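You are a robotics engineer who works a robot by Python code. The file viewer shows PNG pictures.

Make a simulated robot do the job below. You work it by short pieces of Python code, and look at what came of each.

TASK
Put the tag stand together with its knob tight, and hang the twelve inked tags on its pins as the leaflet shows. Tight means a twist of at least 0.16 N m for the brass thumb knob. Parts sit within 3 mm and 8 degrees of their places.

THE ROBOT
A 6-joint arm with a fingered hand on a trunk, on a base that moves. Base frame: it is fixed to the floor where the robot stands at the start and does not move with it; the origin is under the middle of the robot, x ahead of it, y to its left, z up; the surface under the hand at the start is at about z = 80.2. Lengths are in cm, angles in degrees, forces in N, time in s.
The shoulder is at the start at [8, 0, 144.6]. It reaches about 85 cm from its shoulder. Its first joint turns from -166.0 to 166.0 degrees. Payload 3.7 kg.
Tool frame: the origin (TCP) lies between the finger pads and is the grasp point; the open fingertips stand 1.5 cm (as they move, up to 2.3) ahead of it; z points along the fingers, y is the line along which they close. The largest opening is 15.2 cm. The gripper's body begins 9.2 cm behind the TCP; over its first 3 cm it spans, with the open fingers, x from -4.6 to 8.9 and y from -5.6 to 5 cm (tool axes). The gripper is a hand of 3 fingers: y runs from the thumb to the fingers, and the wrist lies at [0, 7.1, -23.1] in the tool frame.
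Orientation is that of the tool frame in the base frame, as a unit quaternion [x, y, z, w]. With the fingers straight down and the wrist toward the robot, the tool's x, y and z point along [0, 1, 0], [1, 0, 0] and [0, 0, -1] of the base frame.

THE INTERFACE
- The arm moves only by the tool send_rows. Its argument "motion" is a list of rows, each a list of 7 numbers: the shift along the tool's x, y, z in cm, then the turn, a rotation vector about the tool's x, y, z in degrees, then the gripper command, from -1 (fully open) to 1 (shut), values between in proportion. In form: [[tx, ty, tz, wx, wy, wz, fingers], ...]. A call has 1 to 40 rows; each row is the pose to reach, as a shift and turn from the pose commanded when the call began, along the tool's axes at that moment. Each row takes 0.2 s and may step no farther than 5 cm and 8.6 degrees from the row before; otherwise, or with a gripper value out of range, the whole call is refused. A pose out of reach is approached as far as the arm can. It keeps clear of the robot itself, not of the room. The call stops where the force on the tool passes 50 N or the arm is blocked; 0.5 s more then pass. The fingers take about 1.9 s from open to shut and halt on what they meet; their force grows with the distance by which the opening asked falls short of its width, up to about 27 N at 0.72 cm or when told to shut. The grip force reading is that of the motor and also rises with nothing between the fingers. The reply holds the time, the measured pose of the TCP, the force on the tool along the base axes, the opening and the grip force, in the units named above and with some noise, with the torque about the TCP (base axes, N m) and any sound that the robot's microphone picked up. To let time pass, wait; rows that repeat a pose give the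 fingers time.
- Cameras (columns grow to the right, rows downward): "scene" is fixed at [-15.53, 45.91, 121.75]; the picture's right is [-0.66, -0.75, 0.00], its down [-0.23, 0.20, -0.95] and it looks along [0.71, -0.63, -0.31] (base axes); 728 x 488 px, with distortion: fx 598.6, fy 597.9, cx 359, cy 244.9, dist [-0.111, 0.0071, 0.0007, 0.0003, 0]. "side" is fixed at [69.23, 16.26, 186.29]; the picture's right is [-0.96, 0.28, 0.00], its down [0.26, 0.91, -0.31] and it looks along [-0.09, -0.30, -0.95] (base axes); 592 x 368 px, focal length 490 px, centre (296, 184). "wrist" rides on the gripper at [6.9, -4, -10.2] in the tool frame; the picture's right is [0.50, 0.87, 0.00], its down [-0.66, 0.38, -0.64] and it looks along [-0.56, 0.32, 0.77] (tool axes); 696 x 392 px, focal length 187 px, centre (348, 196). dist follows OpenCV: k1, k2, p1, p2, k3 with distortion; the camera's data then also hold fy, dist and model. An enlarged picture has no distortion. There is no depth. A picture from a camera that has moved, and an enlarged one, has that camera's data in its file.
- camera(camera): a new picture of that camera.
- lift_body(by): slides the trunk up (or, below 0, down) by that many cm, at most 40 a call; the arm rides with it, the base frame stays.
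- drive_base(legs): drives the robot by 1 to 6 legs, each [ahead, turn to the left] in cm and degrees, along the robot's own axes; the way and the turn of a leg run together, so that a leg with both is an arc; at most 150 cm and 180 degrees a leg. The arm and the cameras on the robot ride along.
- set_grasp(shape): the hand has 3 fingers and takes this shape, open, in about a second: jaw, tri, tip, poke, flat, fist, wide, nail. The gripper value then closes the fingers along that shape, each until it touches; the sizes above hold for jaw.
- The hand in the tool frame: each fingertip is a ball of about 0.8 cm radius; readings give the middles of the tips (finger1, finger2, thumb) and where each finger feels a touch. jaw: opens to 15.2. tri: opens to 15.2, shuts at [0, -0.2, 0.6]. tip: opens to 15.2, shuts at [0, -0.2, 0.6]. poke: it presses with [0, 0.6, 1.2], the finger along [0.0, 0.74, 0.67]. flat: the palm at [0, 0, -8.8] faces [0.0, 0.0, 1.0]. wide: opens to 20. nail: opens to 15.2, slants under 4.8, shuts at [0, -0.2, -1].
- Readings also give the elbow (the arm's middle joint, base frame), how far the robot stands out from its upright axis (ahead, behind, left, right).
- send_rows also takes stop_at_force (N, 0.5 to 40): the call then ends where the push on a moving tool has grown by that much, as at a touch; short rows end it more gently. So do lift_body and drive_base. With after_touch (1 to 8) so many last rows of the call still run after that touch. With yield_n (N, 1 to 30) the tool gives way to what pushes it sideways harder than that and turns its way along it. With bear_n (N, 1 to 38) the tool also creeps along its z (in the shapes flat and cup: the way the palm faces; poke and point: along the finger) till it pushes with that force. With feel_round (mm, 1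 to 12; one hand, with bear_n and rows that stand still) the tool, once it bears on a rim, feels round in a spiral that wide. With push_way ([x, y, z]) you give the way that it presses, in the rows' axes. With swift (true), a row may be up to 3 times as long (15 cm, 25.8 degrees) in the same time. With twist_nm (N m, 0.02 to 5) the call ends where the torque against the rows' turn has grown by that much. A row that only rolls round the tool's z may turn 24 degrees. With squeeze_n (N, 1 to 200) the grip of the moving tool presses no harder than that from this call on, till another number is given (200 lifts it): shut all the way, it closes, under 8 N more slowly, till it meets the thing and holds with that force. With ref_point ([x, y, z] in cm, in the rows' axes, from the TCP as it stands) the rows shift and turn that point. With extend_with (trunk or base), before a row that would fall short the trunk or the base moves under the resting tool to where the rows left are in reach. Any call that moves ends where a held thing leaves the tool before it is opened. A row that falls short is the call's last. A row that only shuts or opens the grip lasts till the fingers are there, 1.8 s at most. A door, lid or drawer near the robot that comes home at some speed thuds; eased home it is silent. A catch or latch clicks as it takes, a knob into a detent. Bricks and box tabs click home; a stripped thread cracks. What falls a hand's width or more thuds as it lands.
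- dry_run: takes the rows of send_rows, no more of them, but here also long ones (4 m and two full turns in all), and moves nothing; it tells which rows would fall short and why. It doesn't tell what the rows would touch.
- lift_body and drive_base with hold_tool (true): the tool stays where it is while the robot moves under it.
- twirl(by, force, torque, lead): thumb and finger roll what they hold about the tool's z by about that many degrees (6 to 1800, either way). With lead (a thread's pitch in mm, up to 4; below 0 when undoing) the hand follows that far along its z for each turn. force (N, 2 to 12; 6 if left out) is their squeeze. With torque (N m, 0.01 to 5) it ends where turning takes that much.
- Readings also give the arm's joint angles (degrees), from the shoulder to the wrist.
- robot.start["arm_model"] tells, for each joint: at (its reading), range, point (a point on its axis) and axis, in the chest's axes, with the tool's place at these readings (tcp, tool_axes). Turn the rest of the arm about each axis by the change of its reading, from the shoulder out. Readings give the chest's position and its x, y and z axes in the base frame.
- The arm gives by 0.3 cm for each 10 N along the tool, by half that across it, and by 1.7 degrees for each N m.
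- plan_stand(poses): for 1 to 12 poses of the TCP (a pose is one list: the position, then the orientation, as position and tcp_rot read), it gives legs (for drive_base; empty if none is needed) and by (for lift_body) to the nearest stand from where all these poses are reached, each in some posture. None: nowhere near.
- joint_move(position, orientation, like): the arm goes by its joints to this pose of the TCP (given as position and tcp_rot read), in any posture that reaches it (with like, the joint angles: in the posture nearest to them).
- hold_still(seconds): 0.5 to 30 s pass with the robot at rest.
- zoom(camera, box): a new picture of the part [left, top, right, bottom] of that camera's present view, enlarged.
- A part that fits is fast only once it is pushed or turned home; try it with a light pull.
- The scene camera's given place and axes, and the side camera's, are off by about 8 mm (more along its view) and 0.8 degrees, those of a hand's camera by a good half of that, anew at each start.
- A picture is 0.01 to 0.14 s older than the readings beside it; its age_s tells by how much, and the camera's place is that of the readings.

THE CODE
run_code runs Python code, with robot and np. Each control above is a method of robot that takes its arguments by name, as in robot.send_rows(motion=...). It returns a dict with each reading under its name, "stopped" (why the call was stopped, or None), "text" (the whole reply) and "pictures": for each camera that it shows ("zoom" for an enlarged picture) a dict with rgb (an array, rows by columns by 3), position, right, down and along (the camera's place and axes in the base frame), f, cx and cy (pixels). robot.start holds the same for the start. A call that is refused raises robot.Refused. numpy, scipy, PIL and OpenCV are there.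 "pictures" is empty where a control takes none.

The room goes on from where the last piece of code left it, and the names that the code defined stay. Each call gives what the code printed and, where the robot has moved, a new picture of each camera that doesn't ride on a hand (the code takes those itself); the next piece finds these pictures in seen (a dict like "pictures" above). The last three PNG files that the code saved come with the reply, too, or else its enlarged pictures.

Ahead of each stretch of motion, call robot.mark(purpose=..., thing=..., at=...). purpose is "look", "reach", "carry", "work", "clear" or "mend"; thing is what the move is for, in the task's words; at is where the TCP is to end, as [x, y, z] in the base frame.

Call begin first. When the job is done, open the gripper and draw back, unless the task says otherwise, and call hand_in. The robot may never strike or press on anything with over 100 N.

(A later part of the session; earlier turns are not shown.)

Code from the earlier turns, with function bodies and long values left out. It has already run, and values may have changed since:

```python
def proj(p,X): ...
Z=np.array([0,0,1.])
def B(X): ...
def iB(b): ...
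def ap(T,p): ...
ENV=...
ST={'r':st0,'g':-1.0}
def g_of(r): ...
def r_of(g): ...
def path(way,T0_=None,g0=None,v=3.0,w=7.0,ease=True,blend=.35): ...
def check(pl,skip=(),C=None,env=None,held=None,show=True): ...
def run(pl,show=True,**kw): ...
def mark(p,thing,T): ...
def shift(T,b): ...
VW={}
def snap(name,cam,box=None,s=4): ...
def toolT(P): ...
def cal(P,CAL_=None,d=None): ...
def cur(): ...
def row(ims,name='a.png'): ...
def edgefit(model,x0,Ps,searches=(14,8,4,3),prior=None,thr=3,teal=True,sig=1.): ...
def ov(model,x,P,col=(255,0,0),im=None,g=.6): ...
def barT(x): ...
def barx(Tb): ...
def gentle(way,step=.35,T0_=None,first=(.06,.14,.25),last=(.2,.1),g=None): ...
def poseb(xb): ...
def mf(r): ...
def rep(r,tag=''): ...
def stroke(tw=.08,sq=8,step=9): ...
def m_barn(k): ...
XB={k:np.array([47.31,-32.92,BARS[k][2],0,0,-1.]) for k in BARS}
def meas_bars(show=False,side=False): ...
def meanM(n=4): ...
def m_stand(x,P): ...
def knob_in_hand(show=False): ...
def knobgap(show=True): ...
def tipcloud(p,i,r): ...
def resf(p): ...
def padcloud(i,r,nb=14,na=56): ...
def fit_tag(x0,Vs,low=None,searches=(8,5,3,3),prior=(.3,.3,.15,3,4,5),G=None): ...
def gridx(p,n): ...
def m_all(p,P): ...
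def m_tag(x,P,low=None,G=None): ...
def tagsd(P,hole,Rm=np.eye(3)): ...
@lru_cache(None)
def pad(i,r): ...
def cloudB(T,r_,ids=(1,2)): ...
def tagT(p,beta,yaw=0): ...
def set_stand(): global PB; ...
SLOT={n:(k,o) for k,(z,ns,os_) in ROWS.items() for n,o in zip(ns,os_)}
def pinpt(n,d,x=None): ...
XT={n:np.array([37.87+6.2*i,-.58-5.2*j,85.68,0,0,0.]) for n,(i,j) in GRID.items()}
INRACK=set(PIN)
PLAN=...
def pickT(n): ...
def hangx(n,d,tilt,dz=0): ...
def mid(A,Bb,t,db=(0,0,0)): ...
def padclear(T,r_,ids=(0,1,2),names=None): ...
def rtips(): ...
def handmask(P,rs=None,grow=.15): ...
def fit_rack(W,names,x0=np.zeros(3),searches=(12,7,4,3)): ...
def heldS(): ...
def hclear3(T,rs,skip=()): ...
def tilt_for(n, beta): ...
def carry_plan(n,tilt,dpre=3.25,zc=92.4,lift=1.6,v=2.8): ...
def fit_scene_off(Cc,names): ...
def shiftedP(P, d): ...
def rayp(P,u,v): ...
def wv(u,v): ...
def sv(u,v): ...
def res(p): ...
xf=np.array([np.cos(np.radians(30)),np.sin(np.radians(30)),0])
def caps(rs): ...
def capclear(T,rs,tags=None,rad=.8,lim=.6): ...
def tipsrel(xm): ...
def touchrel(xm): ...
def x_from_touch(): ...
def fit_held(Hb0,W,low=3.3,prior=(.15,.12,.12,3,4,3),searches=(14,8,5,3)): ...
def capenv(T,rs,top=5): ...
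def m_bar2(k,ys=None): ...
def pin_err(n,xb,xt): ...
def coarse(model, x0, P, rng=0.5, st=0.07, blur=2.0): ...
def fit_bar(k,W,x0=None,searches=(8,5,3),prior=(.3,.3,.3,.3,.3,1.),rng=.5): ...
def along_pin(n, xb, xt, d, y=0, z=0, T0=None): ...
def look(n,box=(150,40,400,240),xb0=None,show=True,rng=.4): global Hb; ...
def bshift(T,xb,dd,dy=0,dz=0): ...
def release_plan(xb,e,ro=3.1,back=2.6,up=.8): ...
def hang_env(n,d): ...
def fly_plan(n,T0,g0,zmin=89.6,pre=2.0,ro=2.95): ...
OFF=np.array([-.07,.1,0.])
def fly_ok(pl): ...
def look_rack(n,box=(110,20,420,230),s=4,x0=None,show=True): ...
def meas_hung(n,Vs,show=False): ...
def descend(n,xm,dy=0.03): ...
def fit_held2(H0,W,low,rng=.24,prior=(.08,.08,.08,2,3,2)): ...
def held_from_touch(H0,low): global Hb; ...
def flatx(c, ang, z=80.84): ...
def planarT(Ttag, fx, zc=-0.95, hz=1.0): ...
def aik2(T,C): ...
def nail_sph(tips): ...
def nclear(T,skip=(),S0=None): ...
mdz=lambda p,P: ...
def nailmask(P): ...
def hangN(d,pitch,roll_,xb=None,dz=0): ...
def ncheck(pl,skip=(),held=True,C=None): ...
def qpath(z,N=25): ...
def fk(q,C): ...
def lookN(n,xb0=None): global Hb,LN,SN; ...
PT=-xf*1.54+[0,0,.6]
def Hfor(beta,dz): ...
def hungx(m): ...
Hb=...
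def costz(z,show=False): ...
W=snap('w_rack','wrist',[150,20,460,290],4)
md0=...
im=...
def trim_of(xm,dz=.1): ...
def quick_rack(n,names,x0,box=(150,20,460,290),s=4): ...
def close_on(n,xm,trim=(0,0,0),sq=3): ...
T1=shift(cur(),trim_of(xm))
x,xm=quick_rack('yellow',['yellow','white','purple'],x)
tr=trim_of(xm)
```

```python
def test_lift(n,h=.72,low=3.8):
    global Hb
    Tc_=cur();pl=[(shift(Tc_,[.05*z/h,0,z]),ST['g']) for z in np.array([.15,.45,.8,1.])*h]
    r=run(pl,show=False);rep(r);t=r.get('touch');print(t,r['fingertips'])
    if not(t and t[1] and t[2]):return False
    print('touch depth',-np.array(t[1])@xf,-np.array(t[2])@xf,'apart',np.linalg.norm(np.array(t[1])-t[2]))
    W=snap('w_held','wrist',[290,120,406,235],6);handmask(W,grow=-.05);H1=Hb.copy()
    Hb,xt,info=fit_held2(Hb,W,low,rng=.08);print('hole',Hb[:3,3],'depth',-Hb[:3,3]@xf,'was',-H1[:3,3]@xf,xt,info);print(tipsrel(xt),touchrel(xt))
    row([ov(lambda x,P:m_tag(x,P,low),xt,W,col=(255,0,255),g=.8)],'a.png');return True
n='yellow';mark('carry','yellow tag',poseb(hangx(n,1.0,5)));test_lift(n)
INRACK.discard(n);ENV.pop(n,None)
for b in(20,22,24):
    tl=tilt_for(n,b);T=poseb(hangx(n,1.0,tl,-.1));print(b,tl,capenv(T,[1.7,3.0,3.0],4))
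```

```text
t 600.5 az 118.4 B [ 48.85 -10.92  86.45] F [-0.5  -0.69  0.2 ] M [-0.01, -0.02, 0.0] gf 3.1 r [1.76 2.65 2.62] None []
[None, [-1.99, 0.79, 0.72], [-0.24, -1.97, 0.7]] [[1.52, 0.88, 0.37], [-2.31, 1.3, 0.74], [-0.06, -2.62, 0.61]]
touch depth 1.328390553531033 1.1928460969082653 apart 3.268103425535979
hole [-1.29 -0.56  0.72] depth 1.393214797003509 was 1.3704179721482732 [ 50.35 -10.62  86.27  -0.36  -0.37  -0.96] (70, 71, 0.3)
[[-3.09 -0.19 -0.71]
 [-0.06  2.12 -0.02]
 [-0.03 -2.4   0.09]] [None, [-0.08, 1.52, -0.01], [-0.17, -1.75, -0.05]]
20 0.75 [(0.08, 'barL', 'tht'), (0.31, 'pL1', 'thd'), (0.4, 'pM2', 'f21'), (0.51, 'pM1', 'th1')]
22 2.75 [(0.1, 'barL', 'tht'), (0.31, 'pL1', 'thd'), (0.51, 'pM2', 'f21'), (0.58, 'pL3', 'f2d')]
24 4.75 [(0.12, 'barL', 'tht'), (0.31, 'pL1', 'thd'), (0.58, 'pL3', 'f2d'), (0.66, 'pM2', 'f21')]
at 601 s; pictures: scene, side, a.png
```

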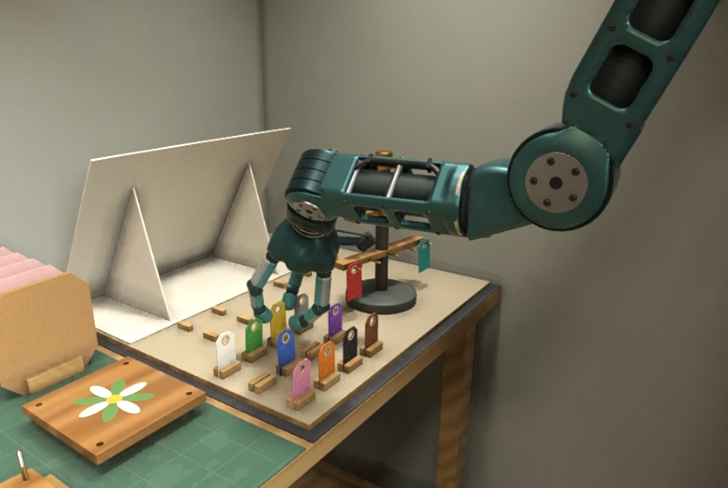

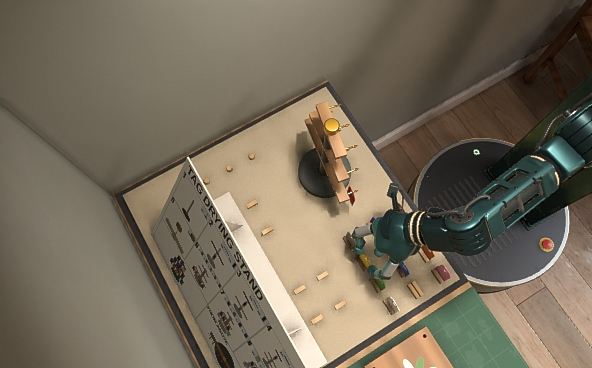

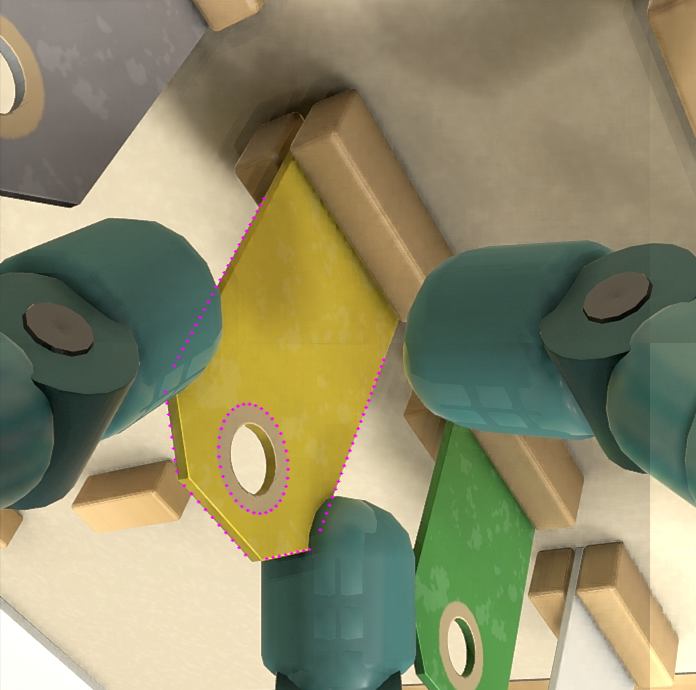

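```python
def carry_plan(n,tilt,dpre=3.25,zc=92.5,lift=1.0,v=2.6,dl=5.6):
    Tc_=cur();x0=barx(Tc_@Hb);xp=hangx(n,dpre,tilt);x1=hangx(n,dpre+2.0,tilt);k,o=SLOT[n]
    def X(p,t):return poseb(np.r_[p,x0[3:]*(1-t)+xp[3:]*t])
    a=np.r_[x0[:2],x0[2]+lift+2.4];b=x1[:3].copy();way=[(X(a,0.0),None)]
    via=B(ap(barT(XB['L']),np.array([-1.095-dl,14.0,0])));
    if x0[0]<via[0] :via=a+(b-a)*np.clip((via[1]-a[1])/(b[1]-a[1]),.3,.9)
    via[2]=max(zc,a[2]+(b[2]-a[2])*.75)
    d=via-a;L=np.hypot(*d[:2]);p2=a+np.r_[d[:2]/L,0]*min(1.4,L*.3);p2[2]=max(zc-.2,a[2]+(via[2]-a[2])*.5)
    way+=[(X(p2,.1),None),(X(via,.7),None),(poseb(x1),None),(poseb(xp),None)]
    up=gentle([shift(Tc_,[0,0,lift])],step=.6,first=(.15,.35),last=())
    pl=up+path(way,T0_=up[-1][0],v=v,w=6)
    return pl+[pl[-1]]
def carry(n,tl,dfin=1.0,**kw):
    pl=carry_plan(n,tl,**kw);o,bad=check(pl[4:],skip=('h'+n,),held=heldS())
    if bad or o[0][0]<.3:print('NOT RUN');return None
    mark('carry',n+' tag',poseb(hangx(n,dfin,tl)));r=run(pl);print(r.get('touch'),r['fingertips']);return r
n='yellow';tl=2.5
r=carry(n,tl)
if r and not r['stopped']:xb,xt,e=look(n,box=(150,20,420,240))
```

```text
rows 14 unreach [] clear [(0.56, 'pL1', 'th', 12), (0.6, 'pL2', 'held', 12), (0.86, 'pL3', 'f2', 12), (0.89, 'purple', 'held', 4), (1.01, 'pL2', 'f2', 12)]
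  qmin [  -6.    3.   84.  -42.  -70. -123.] qmax [  26.   15.  102.  -27.  -51. -102.] maxstep [4. 3. 6. 2. 3. 3.]
t 604.3 B [ 40.44 -32.03  89.92] F [0.25 0.14 0.3 ] open 3.31 gf 2.9 q [25.9, 8.1, 0.0, 90.7, -27.6, -51.4, -122.0] zc 142.75 ['touch: [-, [-1.9, 0.8, 0.63], [-0.32, -2.05, 0.66]]', "joints allow a turn about the tool's z of: [320.0, -30.0]", 'stops so far: 1']
[None, [-1.9, 0.8, 0.63], [-0.32, -2.05, 0.66]] [[1.72, 0.99, 0.37], [-2.16, 1.26, 0.59], [-0.06, -2.62, 0.61]]
bar [ 0.06  0.01  0.    0.17 -0.14  0.47] (224, 227, 0.53) tag (78, 78, 0.45) hole in hand [-1.28 -0.61  0.72] 
 d,y,z [ 3.46 -0.22  0.13] tag turn [-0.75 -2.46  0.65]
at 604 s; pictures: scene, side, a.png
```

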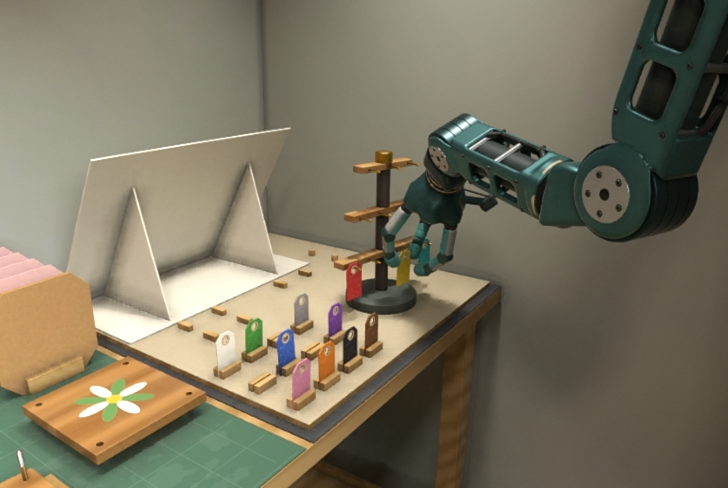

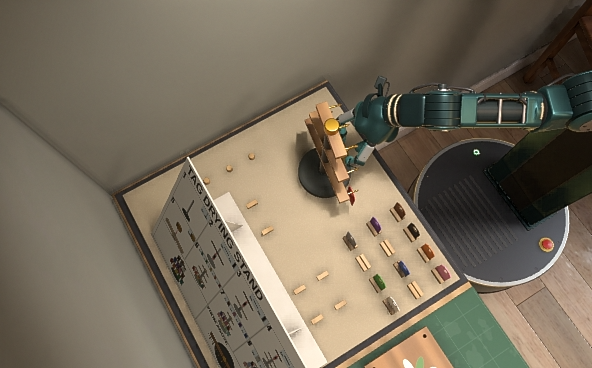

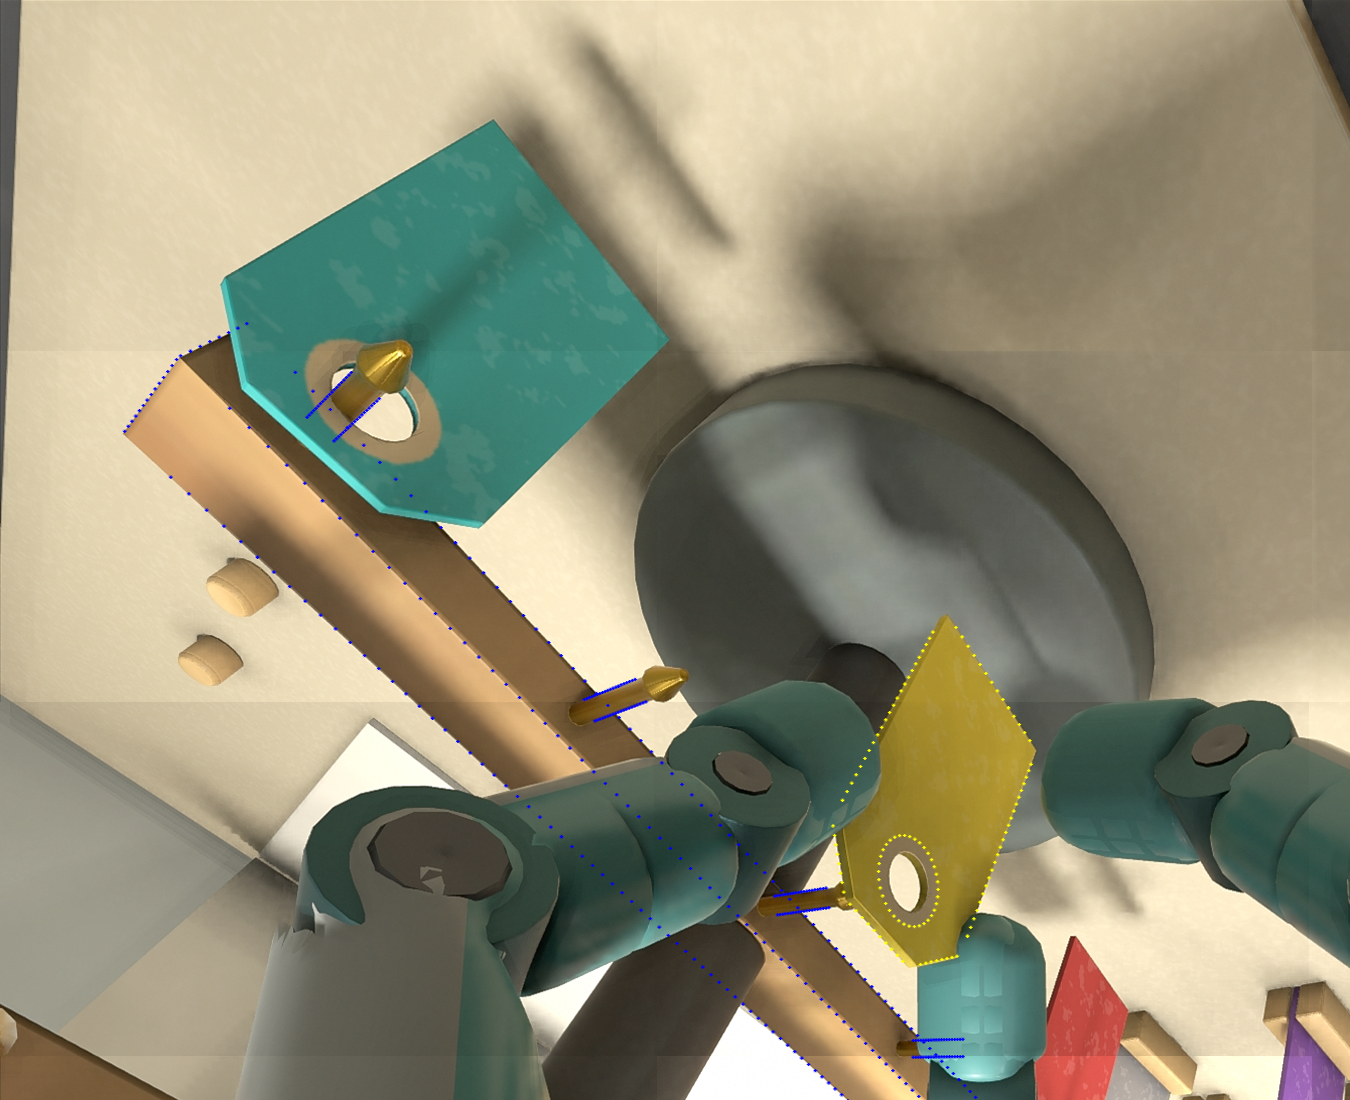

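```python
def scene_check(n,xb,xt,box):
    k=SLOT[n][0];Cc=snap('Cs','scene',list(box),6)
    xs_,i1=edgefit(m_barn(k),XB[k],[Cc],searches=(12,6,3,3),prior=[.15,.15,.15,.1,.1,.5])
    x0=barx(barT(xs_)@np.linalg.inv(barT(xb))@barT(xt));Cc['tc']=ap(np.linalg.inv(barT(x0)),cal(Cc)['position'])
    v=iB(x0[:3])-cal(Cc)['position'];v/=np.linalg.norm(v);a=np.cross(v,Z);a/=np.linalg.norm(a);b=np.cross(a,v)
    md=lambda p,P:m_tag(x0+np.r_[B(a*p[0]+b*p[1]),0,0,0],P)
    p,i2=edgefit(md,np.zeros(2),[Cc],searches=(10,5,3),prior=[.3,.3]if n=='teal' else[.3,.3],teal=False)
    print('scene: tag right/up of the wrist estimate',p,i1,i2);row([ov(md,p,Cc,im=ov(m_barn(k),xs_,Cc,g=.8,col=(0,0,255)))],'b.png');return p
def step1(n,xb,xt,k=.85):
    e=pin_err(n,xb,xt);y,z=e[1]*(1-k),e[2]*(1-k)
    pl=gentle([along_pin(n,xb,xt,2.9,y,z),along_pin(n,xb,xt,2.45,y,z)],step=.25,first=(.1,.2),last=(.15,.08,.0001));return run(pl,show=False)
def step2(n,xb,xt,d,zf=-.14):
    e=pin_err(n,xb,xt);y,z=e[1]*.4,e[2]*.3
    pl=gentle([along_pin(n,xb,xt,1.75,y,z),along_pin(n,xb,xt,d,y,zf)] if d<1.5 else [along_pin(n,xb,xt,1.85,y,z),along_pin(n,xb,xt,d,y,zf)],step=.26,first=(.12,.2),last=(.15,.08,.0001))
    return run(pl,stop_at_force=3)
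p=scene_check(n,xb,xt,(345,225,445,300))
if abs(p[1])<.13:
    r=step1(n,xb,xt);xb,xt,e=look(n,box=(150,20,420,240),xb0=xb)
    if np.hypot(e[1],e[2])<.19:
        r=step2(n,xb,xt,1.03);print(r.get('touch'));xb,xt,e=look(n,box=(150,20,420,240),xb0=xb)
```

```text
scene: tag right/up of the wrist estimate [0.01 0.03] (105, 112, 0.45) (84, 88, 0.63)
bar [ 0.14  0.1   0.07  0.24 -0.16  0.57] (194, 203, 0.48) tag (83, 83, 0.38) hole in hand [-1.26 -0.61  0.69] 
 d,y,z [ 2.36 -0.   -0.03] tag turn [-0.98 -2.61  0.66]
t 608.0 B [ 42.82 -32.06  89.68] F [0.53 0.06 0.  ] open 3.31 gf 2.9 q [24.5, 12.0, 0.0, 84.9, -29.5, -50.4, -119.3] zc 142.75 ['touch: [-, [-1.93, 0.7, 0.54], [-0.3, -2.01, 0.63]]', "joints allow a turn about the tool's z of: [320.0, -30.0]", 'stops so far: 1']
[None, [-1.93, 0.7, 0.54], [-0.3, -2.01, 0.63]]
bar [ 0.01  0.11  0.01  0.15 -0.34  0.5 ] (188, 190, 0.47) tag (88, 89, 0.44) hole in hand [-1.24 -0.62  0.65] 
 d,y,z [ 1.07 -0.02 -0.03] tag turn [-1.01 -2.54  0.54]
at 608 s; pictures: scene, side, b.png, a.png
```

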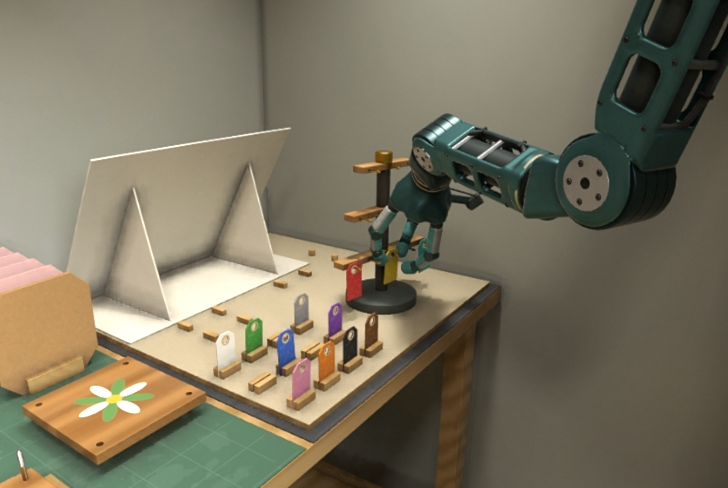

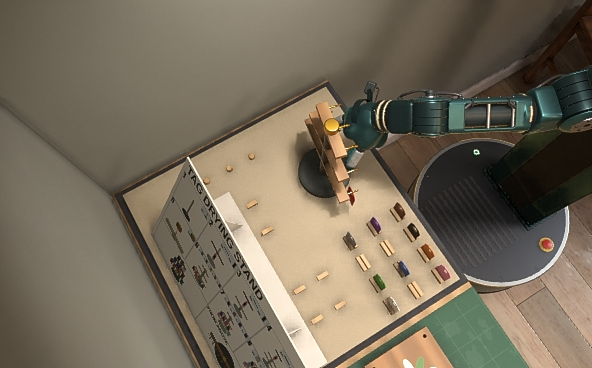

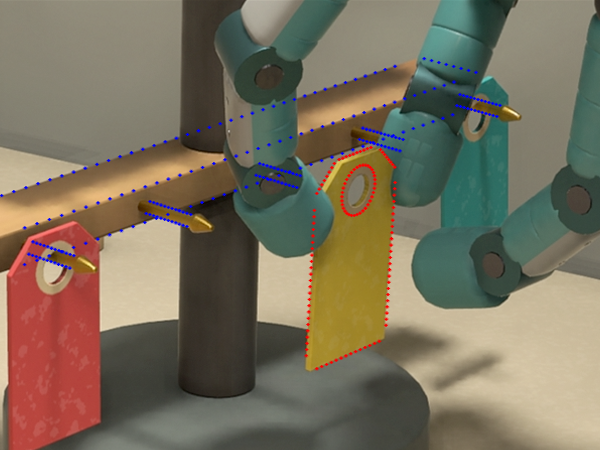

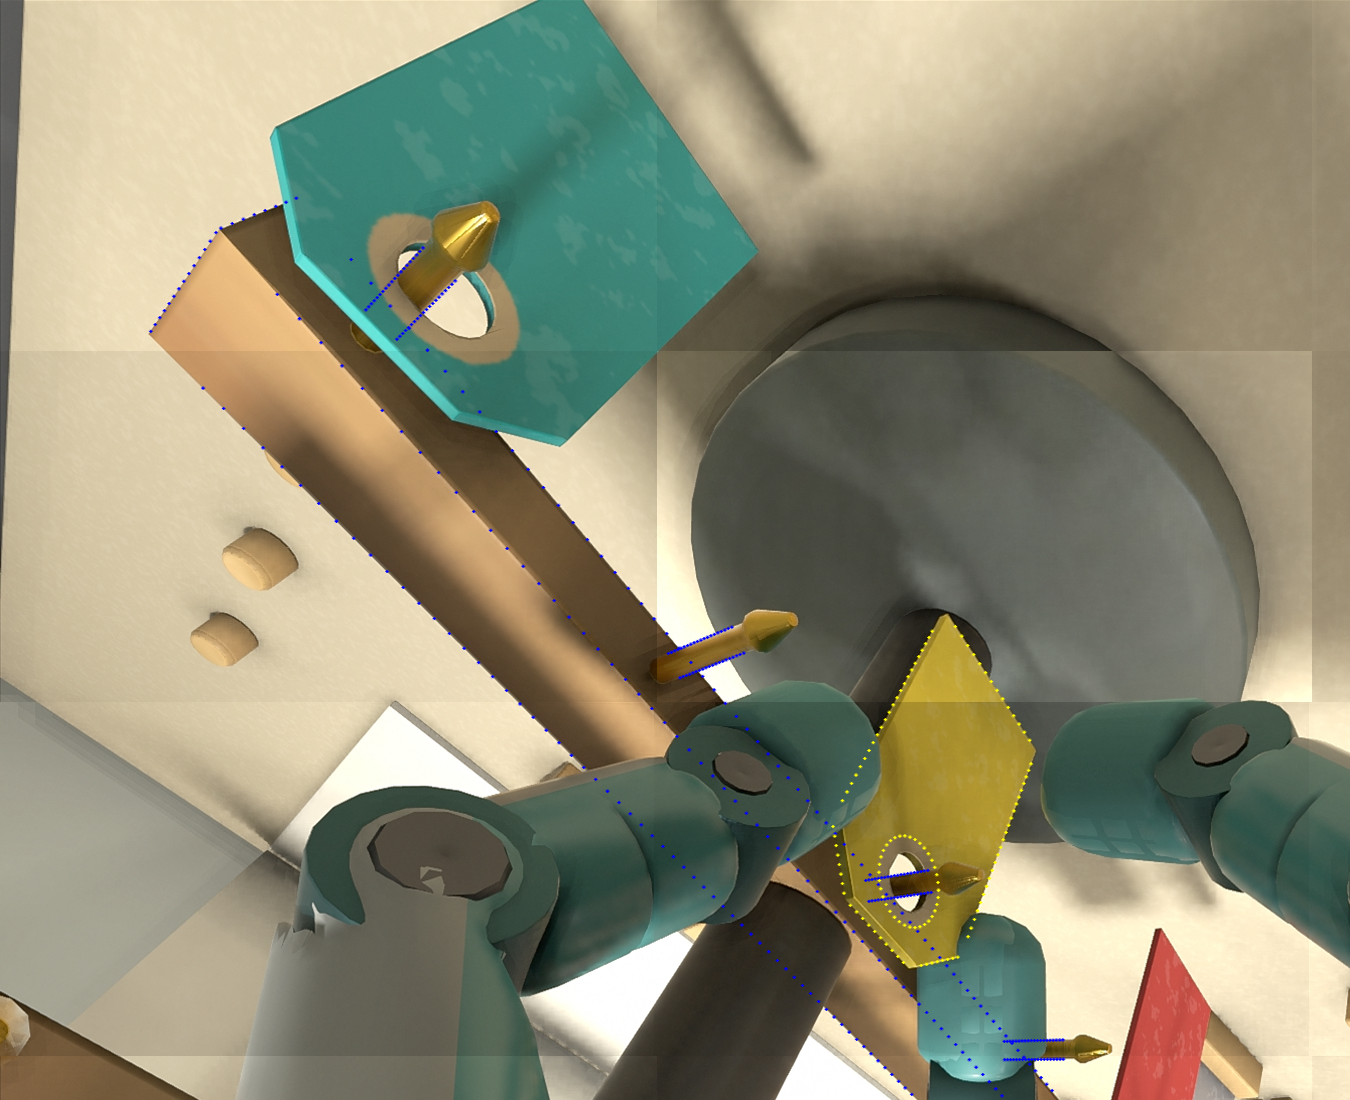

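```python
PT=-xf*1.52+[0,0,.6]
def release_plan(xb,e,ro=3.05,back=2.8,up=.8,low=None):
    Tc_=cur();g=g_of(ro);dz=min(0,-.17-e[2]) if low is None else low;y=-e[1]*.8
    return [(bshift(Tc_,xb,0,y*.6,dz),ST['g']),(bshift(Tc_,xb,.04,y,dz),g),(bshift(Tc_,xb,.12,y,dz),g),(bshift(Tc_,xb,.35,y,dz),g),(bshift(Tc_,xb,.9,y,dz+.05),g),(bshift(Tc_,xb,1.8,y,.2),g),(bshift(Tc_,xb,back,y,up),g)]
def fly_plan(n,Ta,g0,zmin=90.4,pre=1.9,ro=3.0):
    Tp=shift(pickT(n),OFF);Tpre=shift(Tp,[0,0,pre])
    a=B(Ta[:3,3]);b=B(Tpre[:3,3]);way=[]
    via=B(ap(barT(XB['L']),np.array([-1.095-6.6,12.0,0])))
    if b[0]<via[0]:via=a+(b-a)*np.clip((via[1]-a[1])/(b[1]-a[1]),.2,.7)
    t=np.clip((via[1]-a[1])/(b[1]-a[1]),.2,.7)
    w0=mid(Ta,Tpre,.0);w0=bshift(w0,XB['L'],1.3,1.5,.3 if a[2]<93 else 0);way.append((w0,g0))
    w1=mid(Ta,Tpre,t);via[2]=max(zmin,a[2]+(b[2]+2-a[2])*t);w1[:3,3]=iB(via);way.append((w1,g0))
    L=np.linalg.norm(b[:2]-via[:2]);w2=mid(w1,Tpre,1-min(.4,1.5/L));w2[:3,:3]=Tpre[:3,:3];w2[2,3]=max(w2[2,3],b[2]+1.7)
    pl=path(way+[(w2,g_of(ro)),(Tpre,g_of(ro))],T0_=Ta,g0=g0,v=3.0,w=7)
    return Tp,pl+[pl[-1]]
def go_next(nxt,frm=None):
    Tp,pl2=fly_plan(nxt,cur(),ST['g']);o,bad=check(pl2,skip=tuple(INRACK))
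    if fly_ok(pl2)>.2 and not bad and o[0][0]>.3:
        mark('reach',nxt+' tag',Tp);return run(pl2)
    print('NOT RUN')
PLAN['orange']=(18,.1,0,19,1.62);OFF=np.array([0,.1,.02])
pl1=release_plan(xb,e);print([capenv(T,r_of(g),1) for T,g in pl1])
mark('clear','yellow tag',pl1[-1][0]);r=run(pl1);hang_env('yellow',1.05)
if not r['stopped']:
    r=go_next('orange')
    if r:x,xm=look_rack('orange',box=(130,20,460,280))
Cc=snap('Cs','scene',[330,215,450,305],6);p,md=meas_hung('yellow',[Cc]);row([ov(md,p,Cc,g=.8)],'b.png')
```

```text
[[(0.35, 'pM1', 'th1')], [(0.15, 'barL', 'thd')], [(0.23, 'barL', 'thd')], [(0.33, 'pL3', 'f2d')], [(0.36, 'pL3', 'f2d')], [(0.54, 'pL1', 'thd')], [(1.23, 'pL1', 'tht')]]
t 610.7 B [ 39.94 -31.53  90.49] F [0.15 0.17 1.1 ] open 4.68 gf 0.0 q [25.8, 7.5, 0.0, 93.0, -26.7, -53.2, -123.1] zc 142.75 ["joints allow a turn about the tool's z of: [120.0, -30.0]", 'stops so far: 1']
rows 12 unreach [] clear [(1.13, 'pL3', 'f2', 0), (1.54, 'pL2', 'th', 0), (1.72, 'pM3', 'f2', 0), (2.47, 'pM1', 'th', 1), (2.51, 'pL3', 'th', 2)]
  qmin [ -19.   -3.   96.  -46.  -76. -122.] qmax [ 24.   6. 105. -27. -55. -93.] maxstep [5. 2. 3. 2. 3. 3.]
rack clearance (0.99, 10)
t 613.6 B [36.17 -5.75 87.64] F [ 0.02 -0.32  0.3 ] open 4.27 gf 0.0 q [-18.7, -2.4, 0.0, 100.1, -46.4, -75.3, -93.0] zc 142.75 ["joints allow a turn about the tool's z of: [70.0, -60.0]", 'stops so far: 1']
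['green', 'pink', 'grey', 'orange', 'blue', 'purple', 'black', 'brown', 'white'] [0.02 0.13 0.11] (455, 499, 0.78) orange [ 0.03  0.01 -0.    0.19 -0.13 -0.82] (99, 101, 0.34)
yellow d,y,z,roll,tilt,yaw [  1.38  -0.    -0.25   0.34  -4.43 -12.32] (21, 27, 0.57)
at 614 s; pictures: scene, side, a.png, b.png
```

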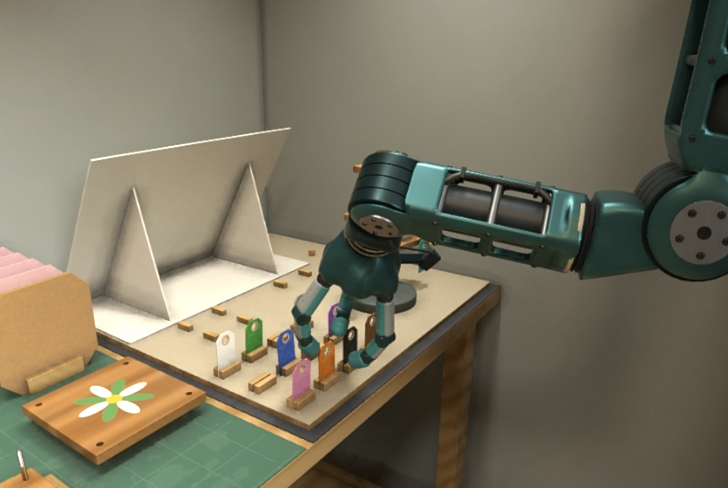

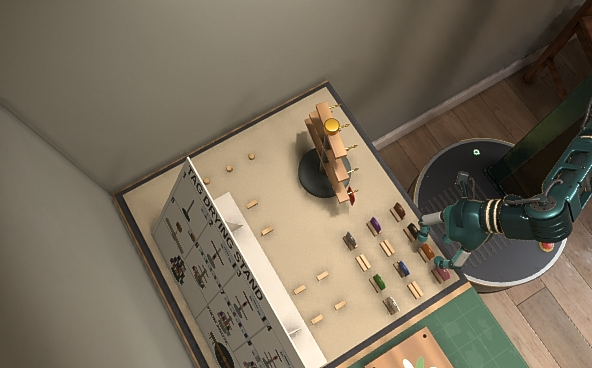

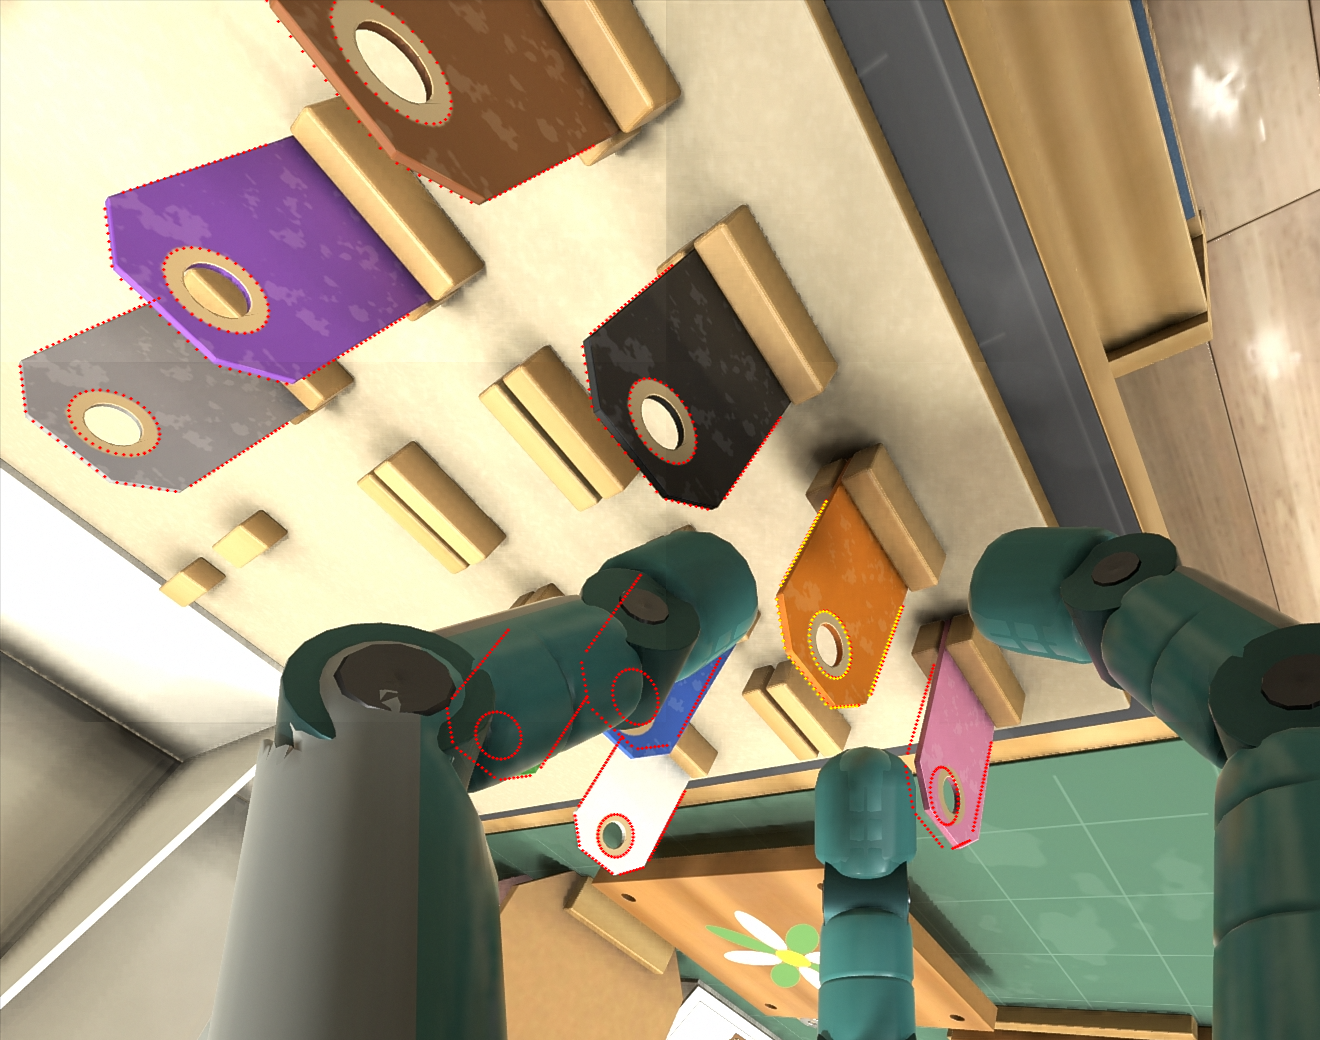

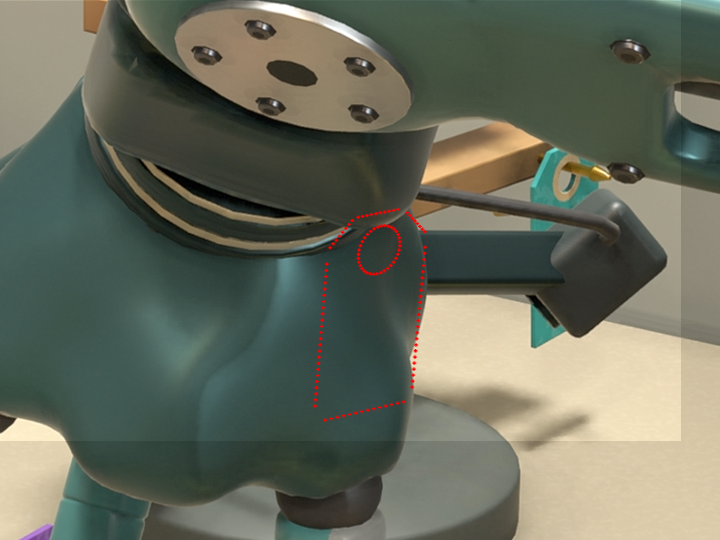

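```python
def refs(n,exclude=()):
    W=VW['w_rack'];Pc=cal(W);out=[n]
    for m in INRACK:
        if m==n or m in exclude:continue
        adj=abs(XT[m][0]-XT[n][0])<1 and abs(XT[m][1]-XT[n][1])<6
        if adj or m in NUDGED:continue
        out.append(m)
    return out
NUDGED={'blue','pink','green','grey'}
def inview_names(names,box):
    W=robot.camera(camera='wrist')['pictures']['wrist'];W['cam']='wrist';Pc=cal(W);o=[]
    for m in names:
        X=iB(XT[m][:3]+[0,0,-1.]);uv=proj(Pc,X)
        if (X-Pc['position'])@Pc['along']>3 and box[0]<uv[0]<box[2] and box[1]<uv[1]<box[3]:o.append(m)
    return o
def settle_on(n,x,dz=.1,box=(110,0,460,290)):
    nm=inview_names(refs(n),box);print(nm)
    x,xm=quick_rack(n,nm,x,box=box);tr=trim_of(xm,dz);print('to trim',tr)
    if abs(tr[0])>.055 or abs(tr[1])>.13 or tr[2]<-.1 or tr[2]>.2:
        T1=shift(cur(),tr*.9);run([(T1,ST['g'])]*2,show=False)
        x,xm=quick_rack(n,nm,x,box=box);tr=trim_of(xm,dz);print('left to trim',tr)
    W=VW['w_rack'];row([ov(lambda x,P:m_tag(x,P,3.3),xm,W,col=(255,0,255),g=1)[300:,400:]],'b.png')
    return x,xm,tr
n='orange';r=descend(n,xm+[-.04,0,0,0,0,0],dy=.02)
x,xm,tr=settle_on(n,x)
if abs(tr[0])<.07 and -.15<tr[2]<.22 and abs(tr[1])<.18:xt=close_on(n,xm)
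```

```text
rows 7 unreach [] clear [(2.46, 'table', 'f1', 5), (5.17, 'hred', 'f2', 5), (5.2, 'hteal', 'th', 5), (9.5, 'column', 'arm', 0), (19.09, 'pink', 'wrist', 5)]
  qmin [-19.  -2.  96. -47. -75. -93.] qmax [-19.  -2.  99. -46. -73. -90.] maxstep [0. 0. 1. 0. 1. 1.]
t 615.1 B [36.36 -5.71 85.91] F [ 0.88 -0.96  2.1 ] open 4.27 gf 0.1 q [-18.8, -2.3, 0.0, 96.2, -47.2, -72.8, -90.0] zc 142.75 ['touch: [-, [-2.91, 2.56, 0.28], -]', "joints allow a turn about the tool's z of: [80.0, -60.0]", 'stops so far: 1']
[None, [-2.91, 2.56, 0.28], None]
['orange', 'purple', 'brown', 'white']
[0.08 0.03 0.01] (298, 323, 0.64) tag [ 0.02  0.03 -0.    0.03 -0.02 -0.6 ] (95, 99, 0.39)
to trim [-0.01  0.06 -0.03]
 t 616.3 az 118.7 B [36.26 -5.75 85.79] F [-0.19  0.05  0.6 ] M [0.01, 0.02, -0.02] gf 2.9 r [1.84 2.56 2.66] None []
[None, [-2.07, 0.79, 0.58], [-0.22, -2.01, 0.64]] [[1.62, 0.87, 0.34], [-2.2, 1.3, 0.74], [0.07, -2.66, 0.56]]
touch depth 1.397672585833788 1.1955255888325762 before 1.4682975654008754
hole [-1.16 -0.66  0.51] depth -1.333421388028242 [37.68 -5.77 85.95  0.05 -2.49 -1.16] (67, 68, 0.43)
[[-3.1  -0.13 -0.68]
 [-0.06  2.22 -0.25]
 [-0.   -2.35 -0.06]] [None, [0.05, 1.71, -0.06], [-0.07, -1.64, -0.16]]
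at 616 s; pictures: scene, side, b.png, a.png
```

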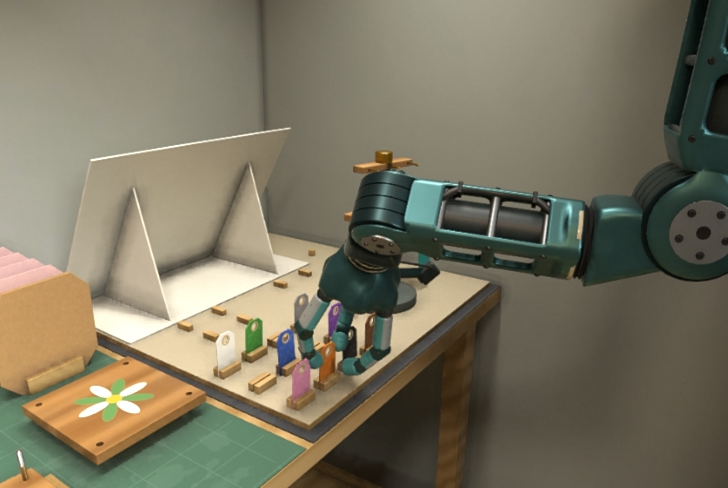

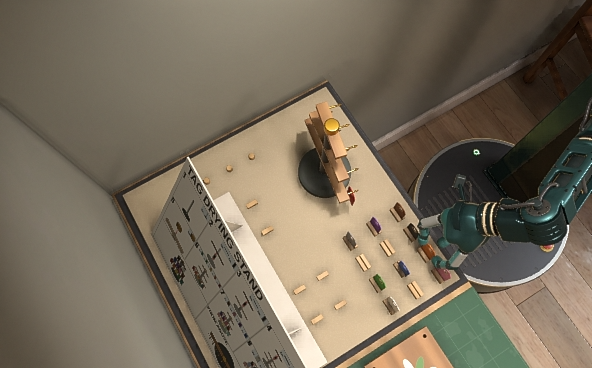

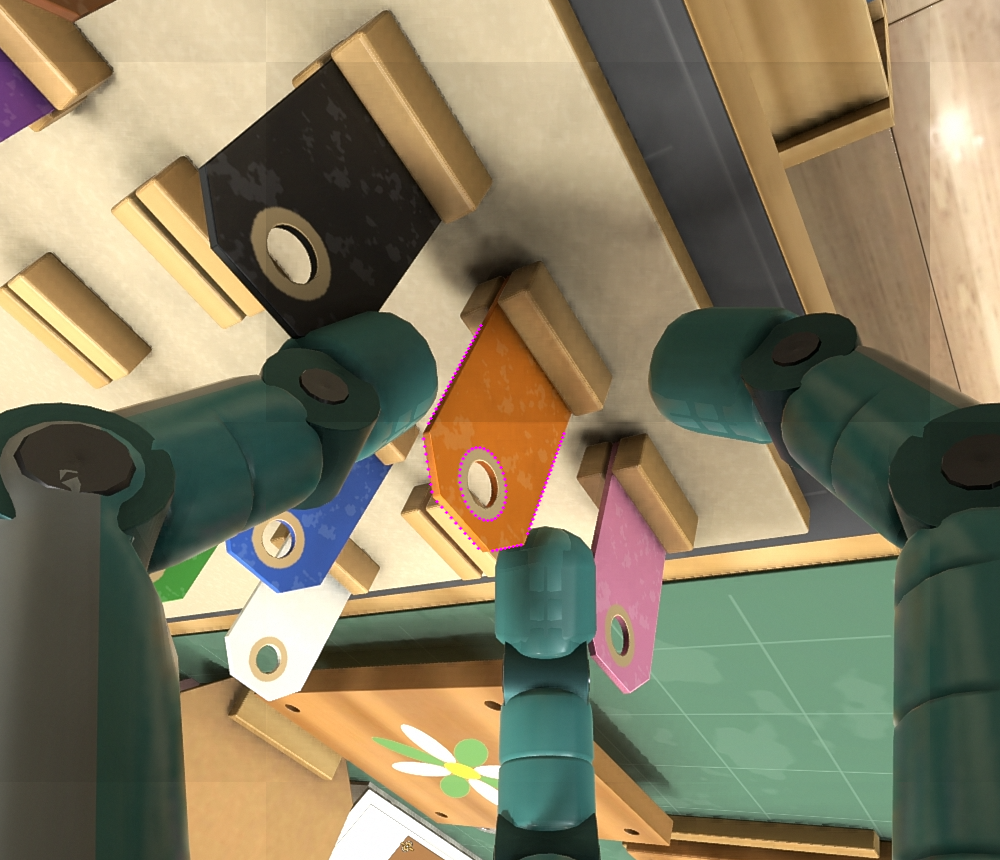

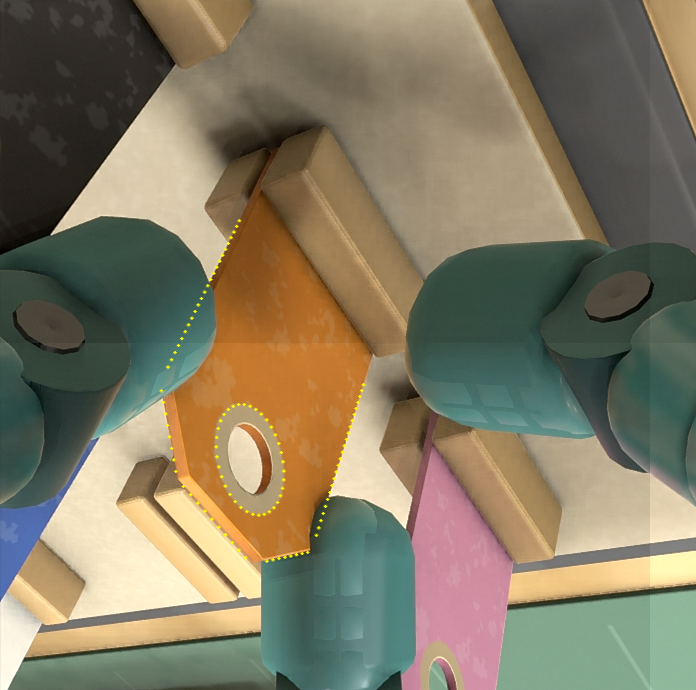

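```python
def hole_px():
    W=VW['w_held'];return proj(cal(W),(toolT(W)@Hb)[:3,3])
def lift_carry(n,beta,dfin,box=(150,20,420,240)):
    mark('carry',n+' tag',poseb(hangx(n,dfin,2)));p0=hole_px()
    if not test_lift(n):return
    p1=hole_px();print('hole px',p0,p1)
    if abs(p1[0]-p0[0])>4 or not 238<p1[0]<264:print('CHECK GRIP');return
    INRACK.discard(n);ENV.pop(n,None)
    tl=tilt_for(n,beta);T=poseb(hangx(n,dfin,tl,-.1));print('tilt',tl,capenv(T,[1.7,3.0,3.0],4))
    r=carry(n,tl,dfin)
    if r and not r['stopped']:return look(n,box=box)
NUDGED|={'black'}
out=lift_carry('orange',19,1.62)
if out:xb,xt,e=out;p=scene_check('orange',xb,xt,(335,230,435,305))
```

```text
t 617.4 az 118.7 B [36.21 -5.66 86.64] F [-0.1   1.17  0.6 ] M [-0.04, 0.03, -0.02] gf 3.0 r [1.84 2.56 2.66] None []
[None, [-1.86, 0.71, 0.61], [-0.35, -1.98, 0.6]] [[1.62, 0.87, 0.34], [-2.2, 1.3, 0.74], [0.07, -2.66, 0.56]]
touch depth 1.255807251039056 1.2931088913245534 apart 3.084850077394362
hole [-1.15 -0.66  0.52] depth 1.3260073247738582 was 1.333421388028242 [37.68 -5.66 86.58  0.44 -1.75 -0.97] (66, 68, 0.33)
[[-3.09 -0.11 -0.71]
 [-0.04  2.22 -0.25]
 [-0.01 -2.34 -0.02]] [None, [-0.07, 1.54, -0.12], [0.01, -1.54, -0.06]]
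hole px [244.53 460.46] [244.81 459.12]
tilt 2.75 [(-0.61, 'yellow', 'thd'), (-0.53, 'red', 'f2d'), (0.32, 'pL4', 'f2d'), (0.38, 'pL2', 'thd')]
rows 13 unreach [] clear [(0.59, 'pL2', 'th', 11), (0.59, 'pL3', 'held', 11), (0.59, 'pL4', 'f2', 11), (0.82, 'black', 'held', 1), (0.95, 'yellow', 'th', 11)]
  qmin [ -18.   -2.   90.  -45.  -81. -116.] qmax [ 18.   9. 109. -33. -58. -99.] maxstep [4. 2. 4. 1. 3. 3.]
t 621.1 B [ 41.51 -27.26  89.69] F [ 0.55 -0.25  0.1 ] open 3.26 gf 2.5 q [17.7, 8.7, 0.0, 90.6, -33.4, -58.0, -115.9] zc 142.75 ['touch: [-, [-1.92, 0.79, 0.57], [-0.31, -2.02, 0.62]]', "joints allow a turn about the tool's z of: [110.0, -30.0]", 'stops so far: 1']
[None, [-1.92, 0.79, 0.57], [-0.31, -2.02, 0.62]] [[1.62, 0.87, 0.34], [-2.2, 1.3, 0.74], [0.07, -2.66, 0.56]]
bar [-0.05  0.05  0.11 -0.04 -0.22  0.28] (220, 225, 0.33) tag (80, 88, 0.38) hole in hand [-1.26 -0.61  0.67] 
 d,y,z [ 3.09  0.12 -0.16] tag turn [-0.81 -1.72  0.36]
scene: tag right/up of the wrist estimate [-0.05  0.  ] (108, 115, 0.44) (95, 96, 0.5)
at 621 s; pictures: scene, side, a.png, b.png
```

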